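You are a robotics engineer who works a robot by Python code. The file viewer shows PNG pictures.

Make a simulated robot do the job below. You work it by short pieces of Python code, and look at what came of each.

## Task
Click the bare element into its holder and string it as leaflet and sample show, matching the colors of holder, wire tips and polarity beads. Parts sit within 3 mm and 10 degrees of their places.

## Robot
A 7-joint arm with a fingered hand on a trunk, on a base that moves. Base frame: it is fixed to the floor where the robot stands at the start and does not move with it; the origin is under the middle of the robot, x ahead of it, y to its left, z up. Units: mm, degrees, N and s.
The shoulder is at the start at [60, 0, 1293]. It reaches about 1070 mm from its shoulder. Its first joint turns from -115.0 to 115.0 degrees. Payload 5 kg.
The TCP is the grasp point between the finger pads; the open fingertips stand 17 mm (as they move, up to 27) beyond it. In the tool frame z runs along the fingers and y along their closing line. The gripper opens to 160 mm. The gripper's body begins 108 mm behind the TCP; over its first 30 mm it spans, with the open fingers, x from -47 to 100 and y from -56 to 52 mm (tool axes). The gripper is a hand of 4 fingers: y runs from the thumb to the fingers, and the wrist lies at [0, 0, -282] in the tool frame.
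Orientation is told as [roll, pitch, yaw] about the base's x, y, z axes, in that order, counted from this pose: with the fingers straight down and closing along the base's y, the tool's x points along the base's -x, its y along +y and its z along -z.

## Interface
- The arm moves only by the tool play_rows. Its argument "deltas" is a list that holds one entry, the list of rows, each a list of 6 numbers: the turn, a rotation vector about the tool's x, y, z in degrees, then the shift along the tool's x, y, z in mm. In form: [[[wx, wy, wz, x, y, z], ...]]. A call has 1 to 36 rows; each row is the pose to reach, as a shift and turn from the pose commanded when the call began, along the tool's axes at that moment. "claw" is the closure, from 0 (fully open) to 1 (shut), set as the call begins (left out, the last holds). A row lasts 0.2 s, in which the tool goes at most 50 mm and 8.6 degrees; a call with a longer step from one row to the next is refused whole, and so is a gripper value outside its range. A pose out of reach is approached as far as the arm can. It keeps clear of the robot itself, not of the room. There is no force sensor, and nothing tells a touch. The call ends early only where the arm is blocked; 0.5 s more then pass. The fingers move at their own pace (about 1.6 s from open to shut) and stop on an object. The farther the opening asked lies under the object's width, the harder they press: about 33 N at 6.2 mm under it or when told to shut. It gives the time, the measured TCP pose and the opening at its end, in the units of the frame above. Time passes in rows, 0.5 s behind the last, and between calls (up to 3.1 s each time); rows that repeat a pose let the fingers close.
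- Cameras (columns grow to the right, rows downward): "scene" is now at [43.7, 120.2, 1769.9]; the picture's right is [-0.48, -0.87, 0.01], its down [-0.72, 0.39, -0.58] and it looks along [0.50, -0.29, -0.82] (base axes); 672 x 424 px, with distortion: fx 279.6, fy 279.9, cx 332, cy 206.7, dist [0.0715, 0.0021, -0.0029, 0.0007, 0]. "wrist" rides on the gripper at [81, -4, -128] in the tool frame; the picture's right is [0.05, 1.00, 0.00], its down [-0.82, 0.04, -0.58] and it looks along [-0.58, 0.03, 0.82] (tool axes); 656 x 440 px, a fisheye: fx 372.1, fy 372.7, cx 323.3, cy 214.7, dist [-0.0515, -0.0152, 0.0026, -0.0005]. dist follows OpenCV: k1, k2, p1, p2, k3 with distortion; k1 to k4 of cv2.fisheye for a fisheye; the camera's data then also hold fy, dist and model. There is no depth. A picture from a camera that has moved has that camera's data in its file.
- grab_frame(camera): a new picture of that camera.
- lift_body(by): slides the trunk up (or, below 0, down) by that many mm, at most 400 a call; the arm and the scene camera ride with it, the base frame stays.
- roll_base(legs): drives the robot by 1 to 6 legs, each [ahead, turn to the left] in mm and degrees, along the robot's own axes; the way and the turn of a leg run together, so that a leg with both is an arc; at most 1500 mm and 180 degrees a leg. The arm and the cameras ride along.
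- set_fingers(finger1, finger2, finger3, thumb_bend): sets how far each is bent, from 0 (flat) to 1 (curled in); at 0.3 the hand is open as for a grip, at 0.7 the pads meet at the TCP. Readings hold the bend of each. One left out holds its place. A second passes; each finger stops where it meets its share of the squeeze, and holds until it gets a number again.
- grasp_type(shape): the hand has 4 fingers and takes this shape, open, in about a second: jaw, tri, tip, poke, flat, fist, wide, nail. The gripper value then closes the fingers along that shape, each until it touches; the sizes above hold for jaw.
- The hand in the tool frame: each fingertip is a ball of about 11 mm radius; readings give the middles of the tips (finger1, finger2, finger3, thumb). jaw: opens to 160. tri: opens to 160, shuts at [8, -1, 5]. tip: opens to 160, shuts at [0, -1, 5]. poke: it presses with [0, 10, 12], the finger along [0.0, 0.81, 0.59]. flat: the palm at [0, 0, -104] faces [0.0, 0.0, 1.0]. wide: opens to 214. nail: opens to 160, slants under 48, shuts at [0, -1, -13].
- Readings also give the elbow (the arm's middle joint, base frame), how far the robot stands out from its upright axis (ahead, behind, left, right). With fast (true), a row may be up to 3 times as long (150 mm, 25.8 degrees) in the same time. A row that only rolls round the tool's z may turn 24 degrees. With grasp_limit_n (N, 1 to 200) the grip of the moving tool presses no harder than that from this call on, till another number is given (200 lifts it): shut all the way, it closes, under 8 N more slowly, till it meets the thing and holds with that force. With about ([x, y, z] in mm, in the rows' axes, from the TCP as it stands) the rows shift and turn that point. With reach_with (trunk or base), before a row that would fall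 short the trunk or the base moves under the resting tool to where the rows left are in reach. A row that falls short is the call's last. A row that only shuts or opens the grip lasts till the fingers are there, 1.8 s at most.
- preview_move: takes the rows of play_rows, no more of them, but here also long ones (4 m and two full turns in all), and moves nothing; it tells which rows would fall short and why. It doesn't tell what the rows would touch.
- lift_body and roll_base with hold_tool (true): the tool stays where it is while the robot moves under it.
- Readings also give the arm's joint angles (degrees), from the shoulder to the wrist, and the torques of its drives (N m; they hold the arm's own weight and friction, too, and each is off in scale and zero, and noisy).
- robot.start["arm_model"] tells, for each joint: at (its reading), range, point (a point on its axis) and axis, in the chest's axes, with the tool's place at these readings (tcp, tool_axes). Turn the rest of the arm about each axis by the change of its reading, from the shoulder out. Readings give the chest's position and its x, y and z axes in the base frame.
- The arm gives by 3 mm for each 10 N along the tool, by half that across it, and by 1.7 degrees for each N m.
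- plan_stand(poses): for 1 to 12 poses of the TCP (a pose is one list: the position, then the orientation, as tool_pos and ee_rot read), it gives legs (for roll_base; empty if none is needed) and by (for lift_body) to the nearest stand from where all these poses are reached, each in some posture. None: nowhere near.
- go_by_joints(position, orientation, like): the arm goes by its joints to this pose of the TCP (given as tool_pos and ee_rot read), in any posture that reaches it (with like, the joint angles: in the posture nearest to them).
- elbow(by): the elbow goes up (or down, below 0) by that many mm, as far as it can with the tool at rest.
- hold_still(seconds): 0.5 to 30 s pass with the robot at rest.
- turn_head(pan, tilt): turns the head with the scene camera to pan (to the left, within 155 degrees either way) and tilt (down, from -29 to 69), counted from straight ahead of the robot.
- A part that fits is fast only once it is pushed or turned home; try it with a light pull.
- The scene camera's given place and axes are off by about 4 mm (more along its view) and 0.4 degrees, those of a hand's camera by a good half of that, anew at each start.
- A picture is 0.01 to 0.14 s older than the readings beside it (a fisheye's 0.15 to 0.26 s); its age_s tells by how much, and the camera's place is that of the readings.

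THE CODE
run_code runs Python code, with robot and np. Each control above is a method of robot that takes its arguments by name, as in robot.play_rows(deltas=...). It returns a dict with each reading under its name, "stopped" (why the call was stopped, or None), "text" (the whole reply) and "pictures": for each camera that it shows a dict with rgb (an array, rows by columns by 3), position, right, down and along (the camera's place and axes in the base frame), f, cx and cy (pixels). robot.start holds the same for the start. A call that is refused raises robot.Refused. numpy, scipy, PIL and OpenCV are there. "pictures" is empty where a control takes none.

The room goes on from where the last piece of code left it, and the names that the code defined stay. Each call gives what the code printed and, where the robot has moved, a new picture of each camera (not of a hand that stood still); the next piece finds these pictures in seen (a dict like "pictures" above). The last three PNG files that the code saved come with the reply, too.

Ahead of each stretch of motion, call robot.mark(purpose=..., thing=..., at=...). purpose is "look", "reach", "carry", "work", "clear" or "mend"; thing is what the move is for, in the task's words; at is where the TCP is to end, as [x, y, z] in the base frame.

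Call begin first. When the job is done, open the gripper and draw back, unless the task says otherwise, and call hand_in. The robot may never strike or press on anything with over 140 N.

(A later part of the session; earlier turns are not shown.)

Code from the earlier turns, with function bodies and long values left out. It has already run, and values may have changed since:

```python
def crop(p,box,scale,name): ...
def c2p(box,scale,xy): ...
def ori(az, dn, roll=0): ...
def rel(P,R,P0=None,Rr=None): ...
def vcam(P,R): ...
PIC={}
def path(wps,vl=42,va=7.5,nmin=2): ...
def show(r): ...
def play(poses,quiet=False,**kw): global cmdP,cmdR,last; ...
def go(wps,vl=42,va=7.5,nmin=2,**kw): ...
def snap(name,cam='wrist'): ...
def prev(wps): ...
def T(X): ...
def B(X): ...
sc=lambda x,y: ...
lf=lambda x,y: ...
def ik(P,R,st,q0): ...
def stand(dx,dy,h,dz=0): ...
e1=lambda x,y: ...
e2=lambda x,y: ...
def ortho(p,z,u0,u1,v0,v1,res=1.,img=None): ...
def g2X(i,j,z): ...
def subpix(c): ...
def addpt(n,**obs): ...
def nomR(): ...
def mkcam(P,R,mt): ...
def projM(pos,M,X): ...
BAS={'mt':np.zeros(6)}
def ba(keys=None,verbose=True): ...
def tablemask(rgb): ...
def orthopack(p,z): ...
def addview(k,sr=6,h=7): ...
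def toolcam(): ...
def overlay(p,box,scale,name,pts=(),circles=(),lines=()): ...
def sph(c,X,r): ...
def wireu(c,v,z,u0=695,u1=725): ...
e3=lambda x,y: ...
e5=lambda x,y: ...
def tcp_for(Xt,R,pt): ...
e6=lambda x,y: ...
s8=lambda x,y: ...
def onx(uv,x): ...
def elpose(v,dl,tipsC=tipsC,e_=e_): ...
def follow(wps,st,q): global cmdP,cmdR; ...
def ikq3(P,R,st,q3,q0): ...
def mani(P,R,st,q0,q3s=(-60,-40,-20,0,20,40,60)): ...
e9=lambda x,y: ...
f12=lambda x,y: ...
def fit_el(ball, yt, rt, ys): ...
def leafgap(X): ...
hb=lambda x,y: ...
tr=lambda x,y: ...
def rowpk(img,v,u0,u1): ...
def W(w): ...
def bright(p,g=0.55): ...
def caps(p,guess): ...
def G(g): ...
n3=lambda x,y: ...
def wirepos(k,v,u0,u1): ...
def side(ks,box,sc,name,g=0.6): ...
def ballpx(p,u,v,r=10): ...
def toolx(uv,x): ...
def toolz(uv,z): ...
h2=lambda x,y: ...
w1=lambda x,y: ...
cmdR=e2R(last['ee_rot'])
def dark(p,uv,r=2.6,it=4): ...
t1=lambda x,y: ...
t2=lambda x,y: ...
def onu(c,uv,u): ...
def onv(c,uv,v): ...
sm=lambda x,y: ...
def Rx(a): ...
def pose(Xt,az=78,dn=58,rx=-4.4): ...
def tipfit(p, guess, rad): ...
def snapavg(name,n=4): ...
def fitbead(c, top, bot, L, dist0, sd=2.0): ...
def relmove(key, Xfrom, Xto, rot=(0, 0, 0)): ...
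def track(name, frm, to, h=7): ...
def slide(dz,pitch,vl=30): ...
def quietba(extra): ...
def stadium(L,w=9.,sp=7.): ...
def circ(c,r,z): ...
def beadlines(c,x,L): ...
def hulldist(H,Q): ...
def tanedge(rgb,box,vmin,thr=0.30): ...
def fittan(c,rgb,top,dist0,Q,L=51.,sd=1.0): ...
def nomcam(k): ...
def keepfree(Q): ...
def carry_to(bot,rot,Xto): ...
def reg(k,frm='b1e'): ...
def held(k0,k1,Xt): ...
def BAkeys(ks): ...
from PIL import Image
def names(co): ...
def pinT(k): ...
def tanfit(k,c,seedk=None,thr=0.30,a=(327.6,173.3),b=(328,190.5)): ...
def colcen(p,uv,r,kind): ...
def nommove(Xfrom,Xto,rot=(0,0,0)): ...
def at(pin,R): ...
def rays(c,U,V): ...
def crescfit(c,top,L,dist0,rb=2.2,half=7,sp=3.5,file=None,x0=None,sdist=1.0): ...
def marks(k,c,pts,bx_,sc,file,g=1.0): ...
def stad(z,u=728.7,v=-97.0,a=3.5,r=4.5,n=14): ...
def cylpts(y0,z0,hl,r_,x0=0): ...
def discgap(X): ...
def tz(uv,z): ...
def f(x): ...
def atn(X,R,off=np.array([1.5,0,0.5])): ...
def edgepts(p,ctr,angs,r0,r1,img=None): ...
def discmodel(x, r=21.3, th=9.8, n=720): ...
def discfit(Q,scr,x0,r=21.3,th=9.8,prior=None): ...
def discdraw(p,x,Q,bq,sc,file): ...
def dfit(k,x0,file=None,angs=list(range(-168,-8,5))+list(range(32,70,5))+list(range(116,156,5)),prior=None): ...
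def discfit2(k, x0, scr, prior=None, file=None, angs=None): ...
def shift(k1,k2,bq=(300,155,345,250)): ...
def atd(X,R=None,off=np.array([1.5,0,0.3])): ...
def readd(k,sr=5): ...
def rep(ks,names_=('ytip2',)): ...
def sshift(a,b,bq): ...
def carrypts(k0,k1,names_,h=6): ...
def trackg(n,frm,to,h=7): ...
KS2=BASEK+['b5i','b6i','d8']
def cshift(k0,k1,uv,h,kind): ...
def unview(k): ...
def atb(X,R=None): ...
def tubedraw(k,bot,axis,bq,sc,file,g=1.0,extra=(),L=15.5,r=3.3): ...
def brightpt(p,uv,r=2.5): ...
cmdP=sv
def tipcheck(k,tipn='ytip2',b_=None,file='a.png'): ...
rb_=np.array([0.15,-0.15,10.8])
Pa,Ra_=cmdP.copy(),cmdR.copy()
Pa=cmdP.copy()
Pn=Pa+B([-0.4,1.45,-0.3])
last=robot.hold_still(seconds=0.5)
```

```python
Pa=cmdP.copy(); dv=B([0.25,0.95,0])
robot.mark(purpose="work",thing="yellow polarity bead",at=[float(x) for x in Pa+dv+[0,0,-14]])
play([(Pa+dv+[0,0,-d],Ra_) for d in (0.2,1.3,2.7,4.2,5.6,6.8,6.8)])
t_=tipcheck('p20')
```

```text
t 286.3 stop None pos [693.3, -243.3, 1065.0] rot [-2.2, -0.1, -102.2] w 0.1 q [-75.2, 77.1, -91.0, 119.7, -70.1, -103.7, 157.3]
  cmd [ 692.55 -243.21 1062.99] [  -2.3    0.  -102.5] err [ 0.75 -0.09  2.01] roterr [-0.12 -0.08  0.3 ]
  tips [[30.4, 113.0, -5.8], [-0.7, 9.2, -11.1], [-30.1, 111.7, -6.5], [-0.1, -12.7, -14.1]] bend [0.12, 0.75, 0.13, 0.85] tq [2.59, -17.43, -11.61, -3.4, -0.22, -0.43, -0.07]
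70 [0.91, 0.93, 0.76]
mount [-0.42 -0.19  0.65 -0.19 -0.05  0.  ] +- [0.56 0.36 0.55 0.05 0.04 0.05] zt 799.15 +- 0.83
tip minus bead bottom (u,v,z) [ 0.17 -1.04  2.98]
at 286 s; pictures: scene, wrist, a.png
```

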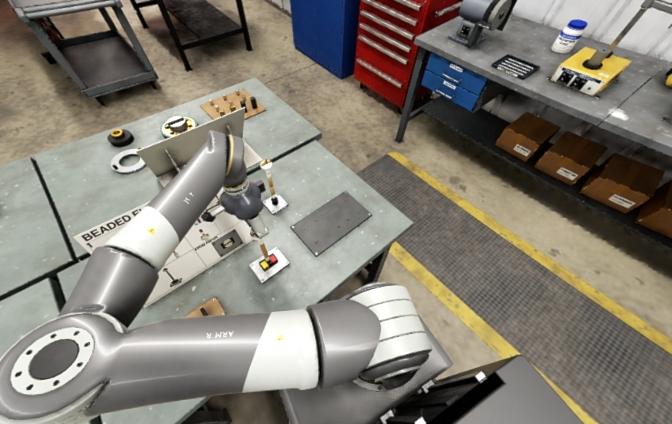

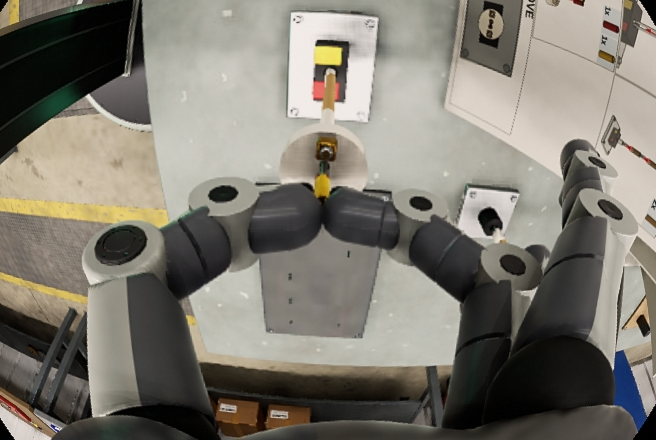

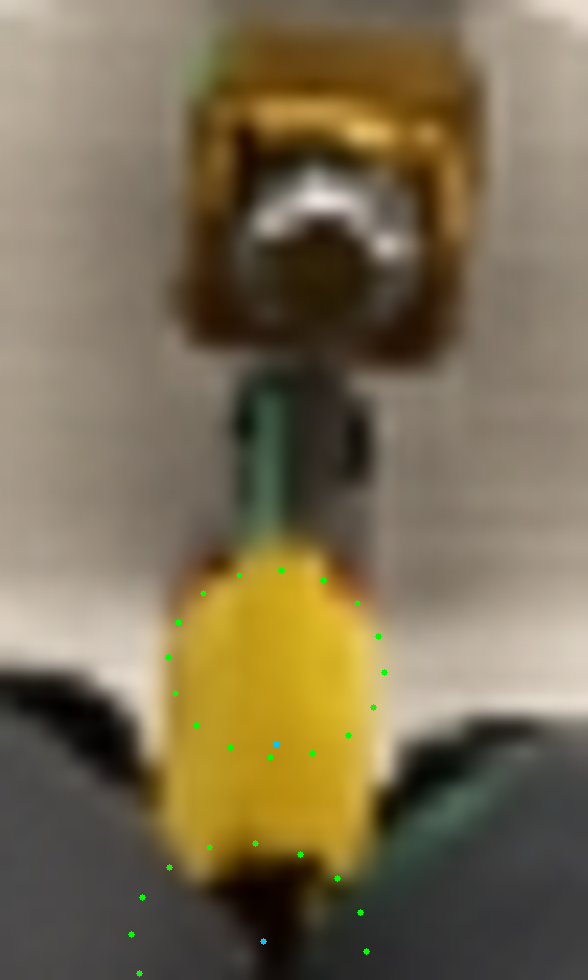

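```python
Pa=cmdP.copy(); dv=B([0.1,-0.4,0])
play([(Pa+dv+[0,0,-d],Ra_) for d in (1.2,3,5,7,8,8)])
t_=tipcheck('p21')
```

```text
t 287.7 stop None pos [693.9, -243.1, 1055.3] rot [-2.2, -0.1, -102.2] w 0.1 q [-75.0, 77.6, -90.0, 119.9, -69.6, -102.9, 156.7]
  cmd [ 692.56 -243.62 1054.99] [  -2.3    0.  -102.5] err [1.34 0.52 0.31] roterr [-0.12 -0.08  0.3 ]
  tips [[30.4, 113.0, -5.8], [-0.7, 8.7, -12.4], [-30.1, 111.7, -6.5], [-0.1, -12.7, -14.1]] bend [0.12, 0.75, 0.13, 0.85] tq [2.41, -16.68, -11.91, -2.77, -0.05, -0.61, 0.01]
84 [0.91, 0.96, None]
mount [-0.4  -0.2   0.68 -0.2  -0.06  0.01] +- [0.56 0.36 0.55 0.05 0.04 0.05] zt 799.16 +- 0.83
tip minus bead bottom (u,v,z) [-0.72  0.08 11.72]
at 288 s; pictures: scene, wrist, a.png
```

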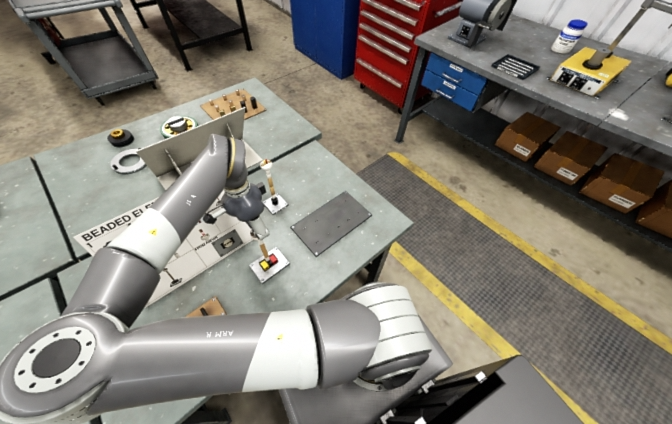

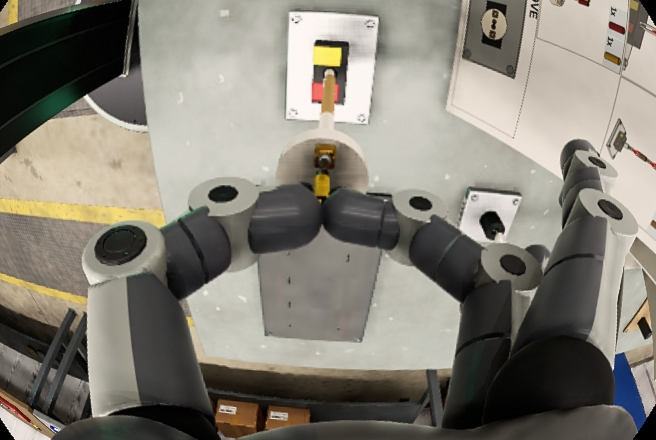

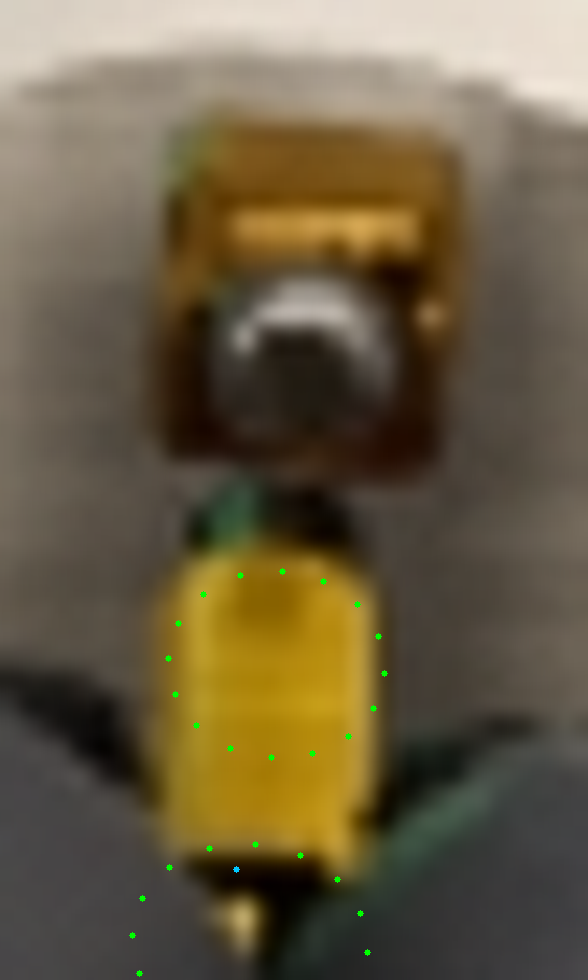

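```python
Pa=cmdP.copy(); Pw=Pa+B([0,0,24])
robot.mark(purpose="clear",thing="yellow polarity bead",at=[float(x) for x in Pw])
play([(Pa,Ra_),(Pa,Ra_),(Pa+[0,0,4],Ra_),(Pa+[0,0,14],Ra_),(Pw,Ra_)],claw=W(30))
p=snapavg('p22'); crop(p,(275,105,375,225),8,'a.png')
```

```text
t 290.2 stop None pos [693.5, -244.4, 1078.6] rot [-2.2, -0.1, -102.2] w 29.4 q [-75.3, 75.8, -92.6, 119.3, -71.5, -104.9, 158.1]
  cmd [ 692.56 -243.62 1078.99] [  -2.3    0.  -102.5] err [ 0.94 -0.78 -0.39] roterr [-0.12 -0.08  0.3 ]
  tips [[30.1, 124.4, -15.1], [-0.1, 25.0, -11.5], [-30.1, 125.4, -15.5], [-0.1, -27.8, -13.7]] bend [0.02, 0.68, 0.01, 0.53] tq [2.06, -17.42, -11.38, -3.66, -0.09, -0.54, -0.22]
at 290 s; pictures: scene, wrist, a.png
```

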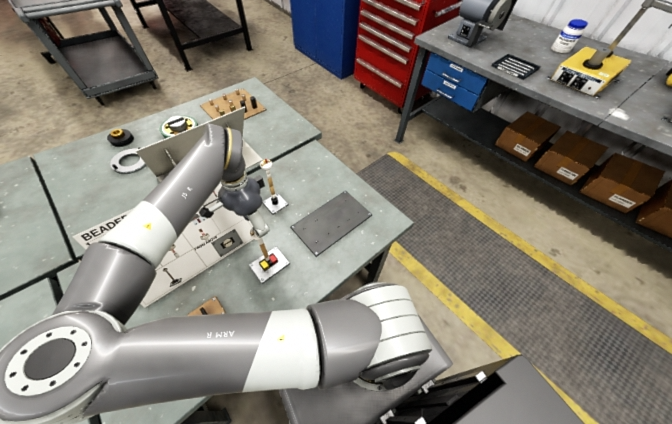

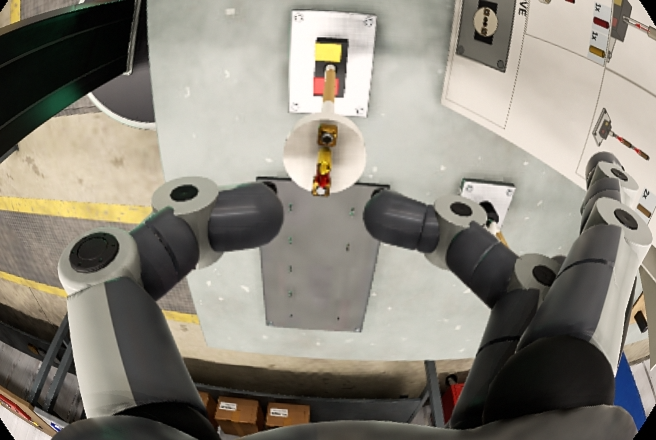

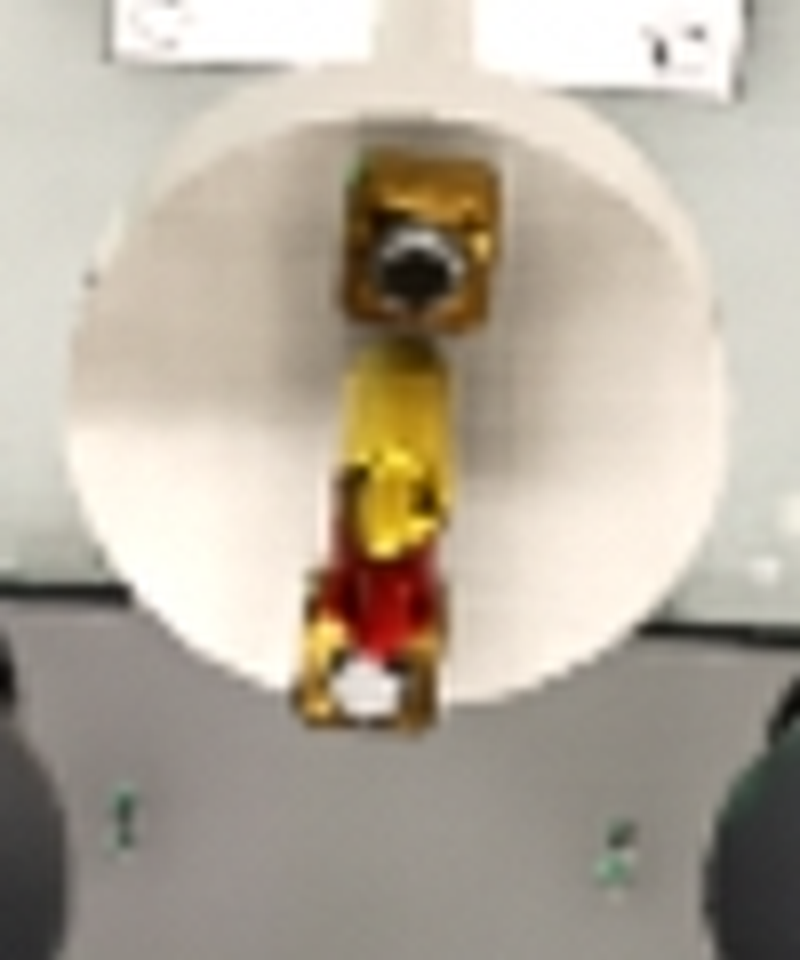

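```python
Pf=B([625,-215,1085]); Rf=ori(36.5,22)
r=robot.preview_move(deltas=[[[float(v) for v in rel(Pf,Rf)]]]); print(r['text'][:120])
if 'every row is in reach' in r['text']:
    robot.mark(purpose="clear",thing="beaded element",at=[float(x) for x in Pf])
    ps=path([(B([715,-118,1112]),ori(70,80)),(B([665,-172,1112]),ori(52,50)),(Pf,Rf)],vl=40,va=7)
    X=np.array([T(P_+R_@np.array(v)) for P_,R_ in ps for v in ([0,0,27],[-30,125,0],[30,125,0],[0,90,17],[0,-90,17])]); near=np.hypot(X[:,0]-729,X[:,1]+97)<45; print('lowest point near the stack',X[near,2].min(),'leaflet gap',leafgap(B(X)).min())
    play(ps,claw=0.0,grasp_limit_n=200)
    last=robot.hold_still(seconds=1.0)
    p=snapavg('pf'); Image.fromarray(p['rgb']).resize((1312,880),Image.BICUBIC).save('a.png')
```

```text
every row is in reach
fingertips at the last pose, as now bent (base frame): [[639.0, -441.0, 1119.0], [574.0, -367.0, 1
lowest point near the stack 1059.835281396415 leaflet gap 143.53165046392888
t 294.2 stop None pos [567.2, -339.6, 1085.2] rot [0.4, 68.0, -143.3] w 159.8 q [-2.5, 54.0, -51.3, 140.9, -41.6, -137.3, 137.2]
  cmd [ 566.64 -340.25 1085.  ] [  -0.    68.  -143.5] err [0.56 0.65 0.2 ] roterr [-0.12 -0.09 -0.17]
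  tips [[30.1, 124.4, -15.1], [0.7, 91.2, 6.5], [-30.1, 125.4, -15.5], [0.2, -92.3, 4.2]] bend [0.02, 0.3, 0.01, 0.3] tq [2.81, -16.37, -4.47, -1.29, -0.27, -1.68, -0.25]
at 295 s; pictures: scene, wrist, a.png
```

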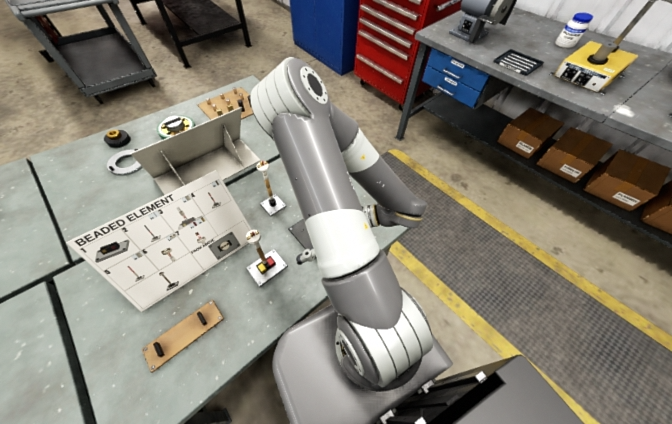

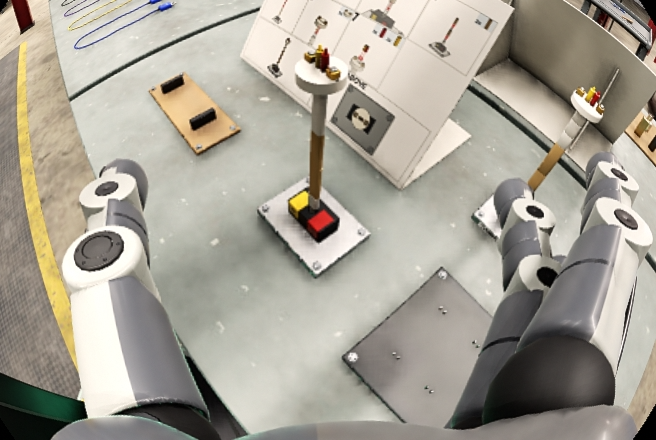

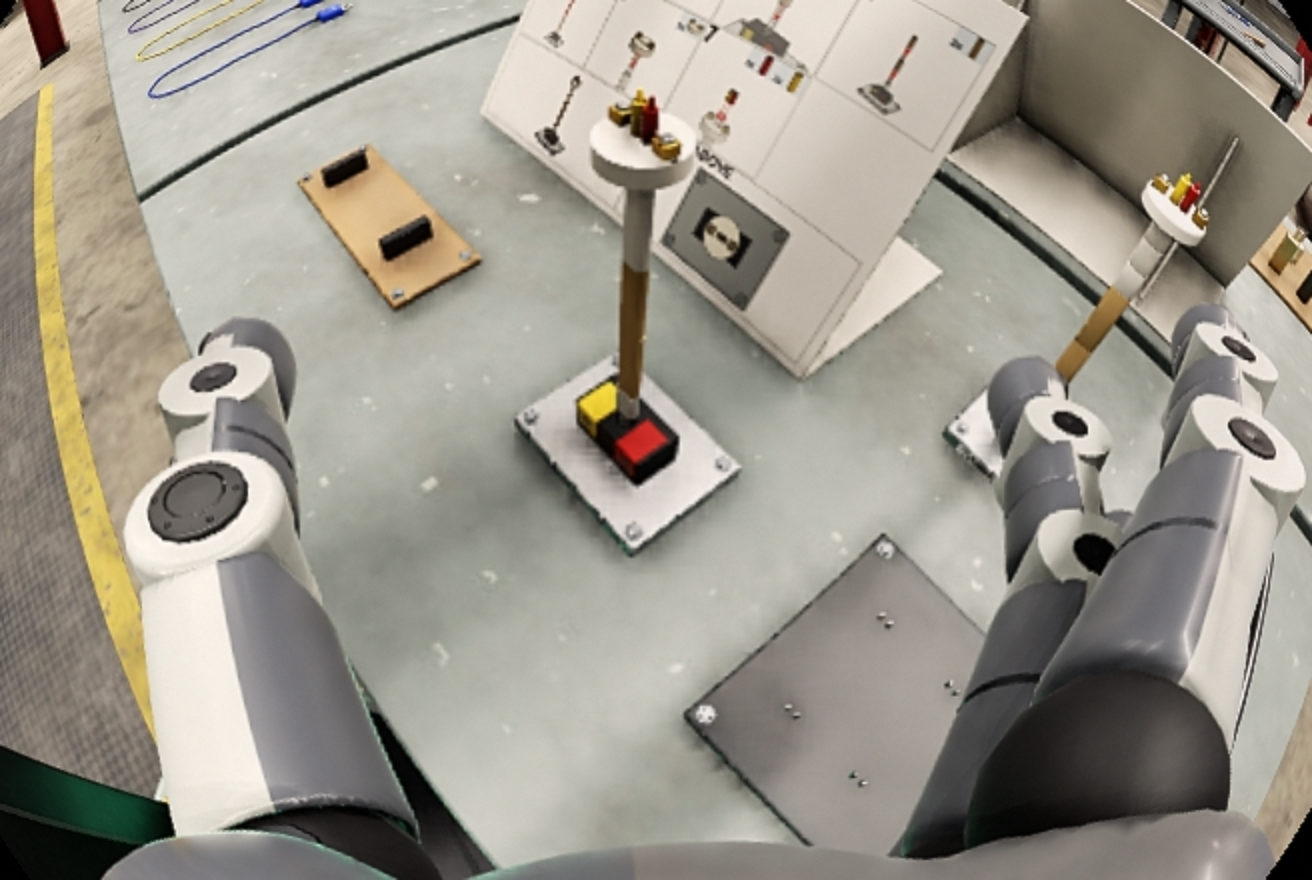

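```python
k='pf'; p=PIC[k]; print(addview(k))
for n,q_ in (('hsNL',(531,416)),('hsNR',(633,531)),('hsFR',(723,464)),('tsNL',(706,714)),('tsFL',(885,549))): addpt(n,pf=c2p((0,0),2,q_))
ba(KS2+['d13','p7',k],verbose=False); rep([k],('hsNL','hsNR','hsFR','tsNL','tsFL')); c=BAS['cam'][k]
a32=np.linspace(0,2*np.pi,36,endpoint=False); cu,cv_=729.0,-96.9
pts=[((cu+21.2*np.cos(a),cv_+21.2*np.sin(a),z),(0,170,0)) for z in (1027.2,1037.4) for a in a32]
pts+=[((cu+3.3*np.cos(a),cv_+s_+3.3*np.sin(a),z),(0,120,255)) for s_ in (3.5,-3.5) for z in (1037.4,1052.9) for a in a32[::4]]
pts+=[((cu,cv_+s_,1058.6),(0,255,255)) for s_ in (3.5,-3.5)]
pts2=[(X,(0,0,255)) for z in (1006.6,986.1,965.6,914.3,863,842.5) for X in stad(z,u=728.8,v=-96.8)[9:25:2]]
marks(k,c,pts,(288,38,356,102),13,'a.png',g=0.8)
marks(k,c,pts2,(285,85,345,245),7,'b.png',g=0.7)
q=dict(p); q['rgb']=(255*(p['rgb']/255.)**0.8).astype(np.uint8); crop(q,(288,38,356,102),13,'c.png')
```

```text
106
mount [-0.37 -0.24  0.73 -0.2  -0.06 -0.  ] +- [0.56 0.36 0.55 0.05 0.04 0.05] zt 799.2 +- 0.84
pf [-0.37 -0.44 -0.42] [-0.14 -0.12 -0.19] [('hsNL', array([-0.1,  0.4])), ('hsNR', array([0.6, 0.2])), ('hsFR', array([-0.2,  0.2])), ('tsNL', array([-0.1,  0. ])), ('tsFL', array([ 0. , -0.5]))]
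at 295 s; pictures: a.png, b.png, c.png
```

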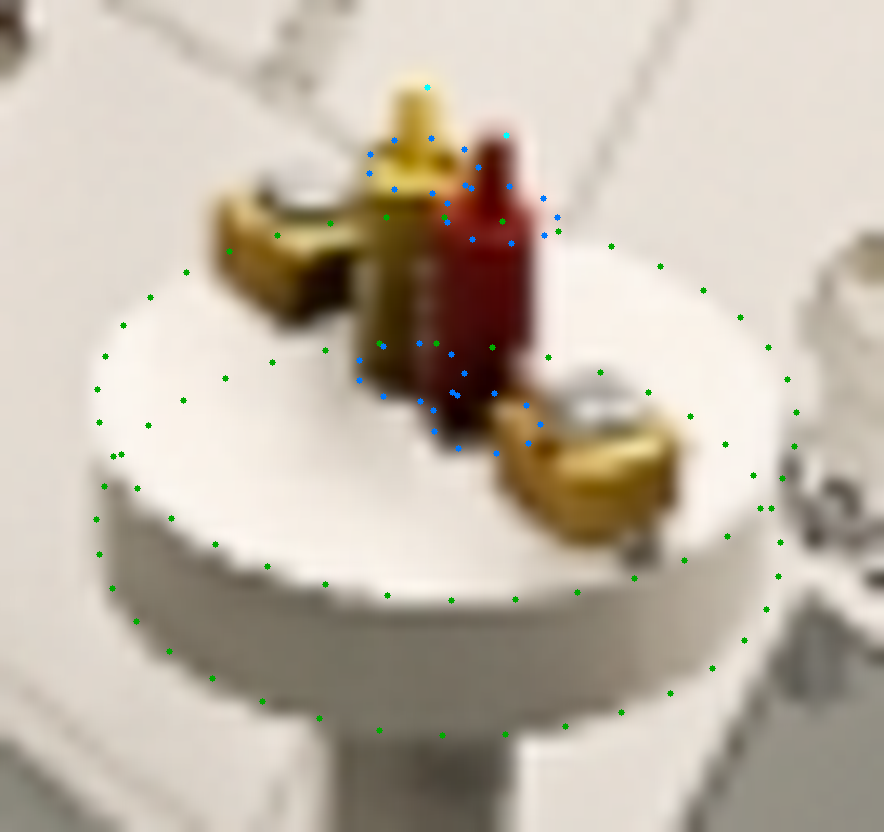

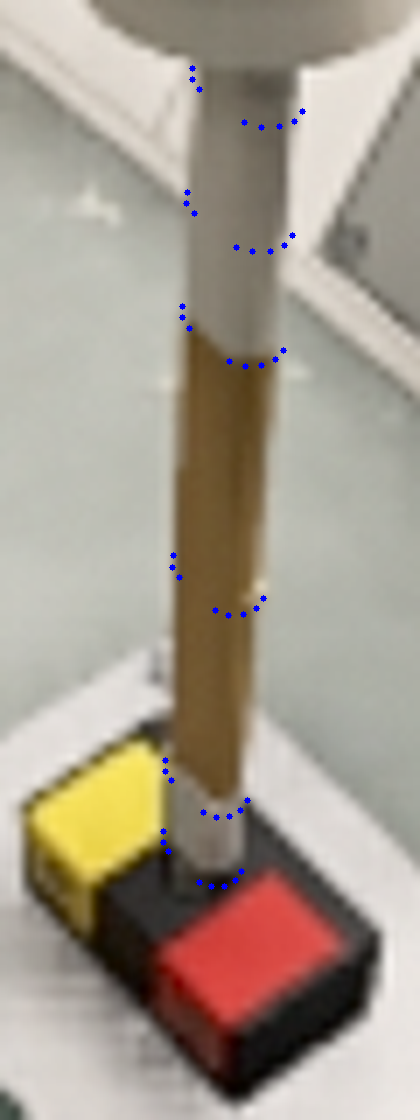

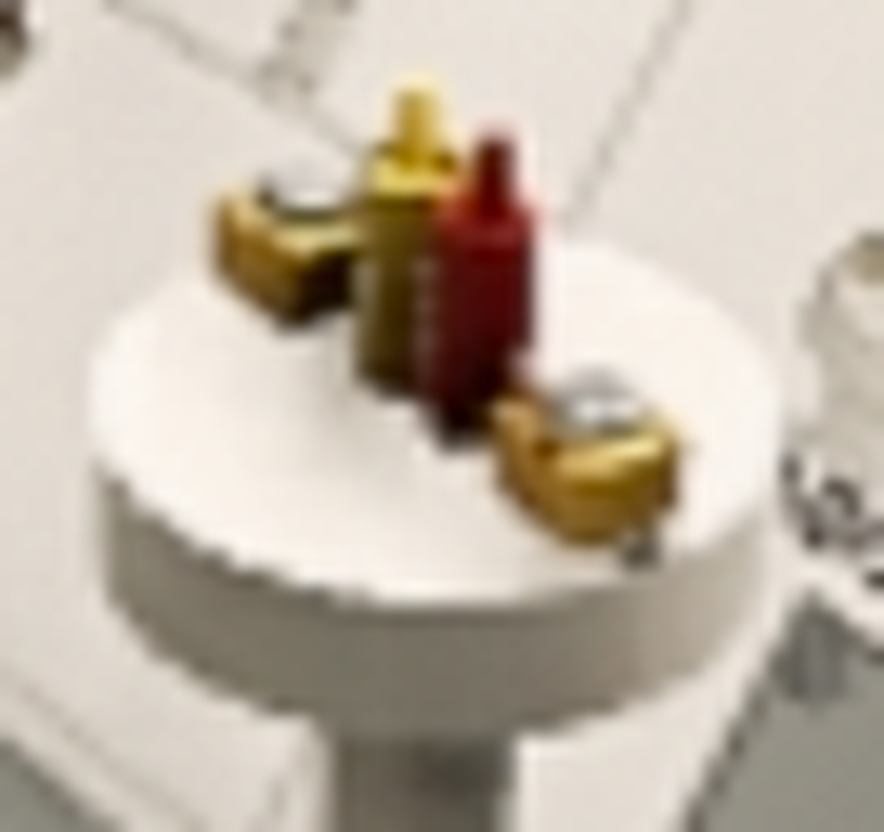

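Request:
hand_in()

```text
Handed in.
```

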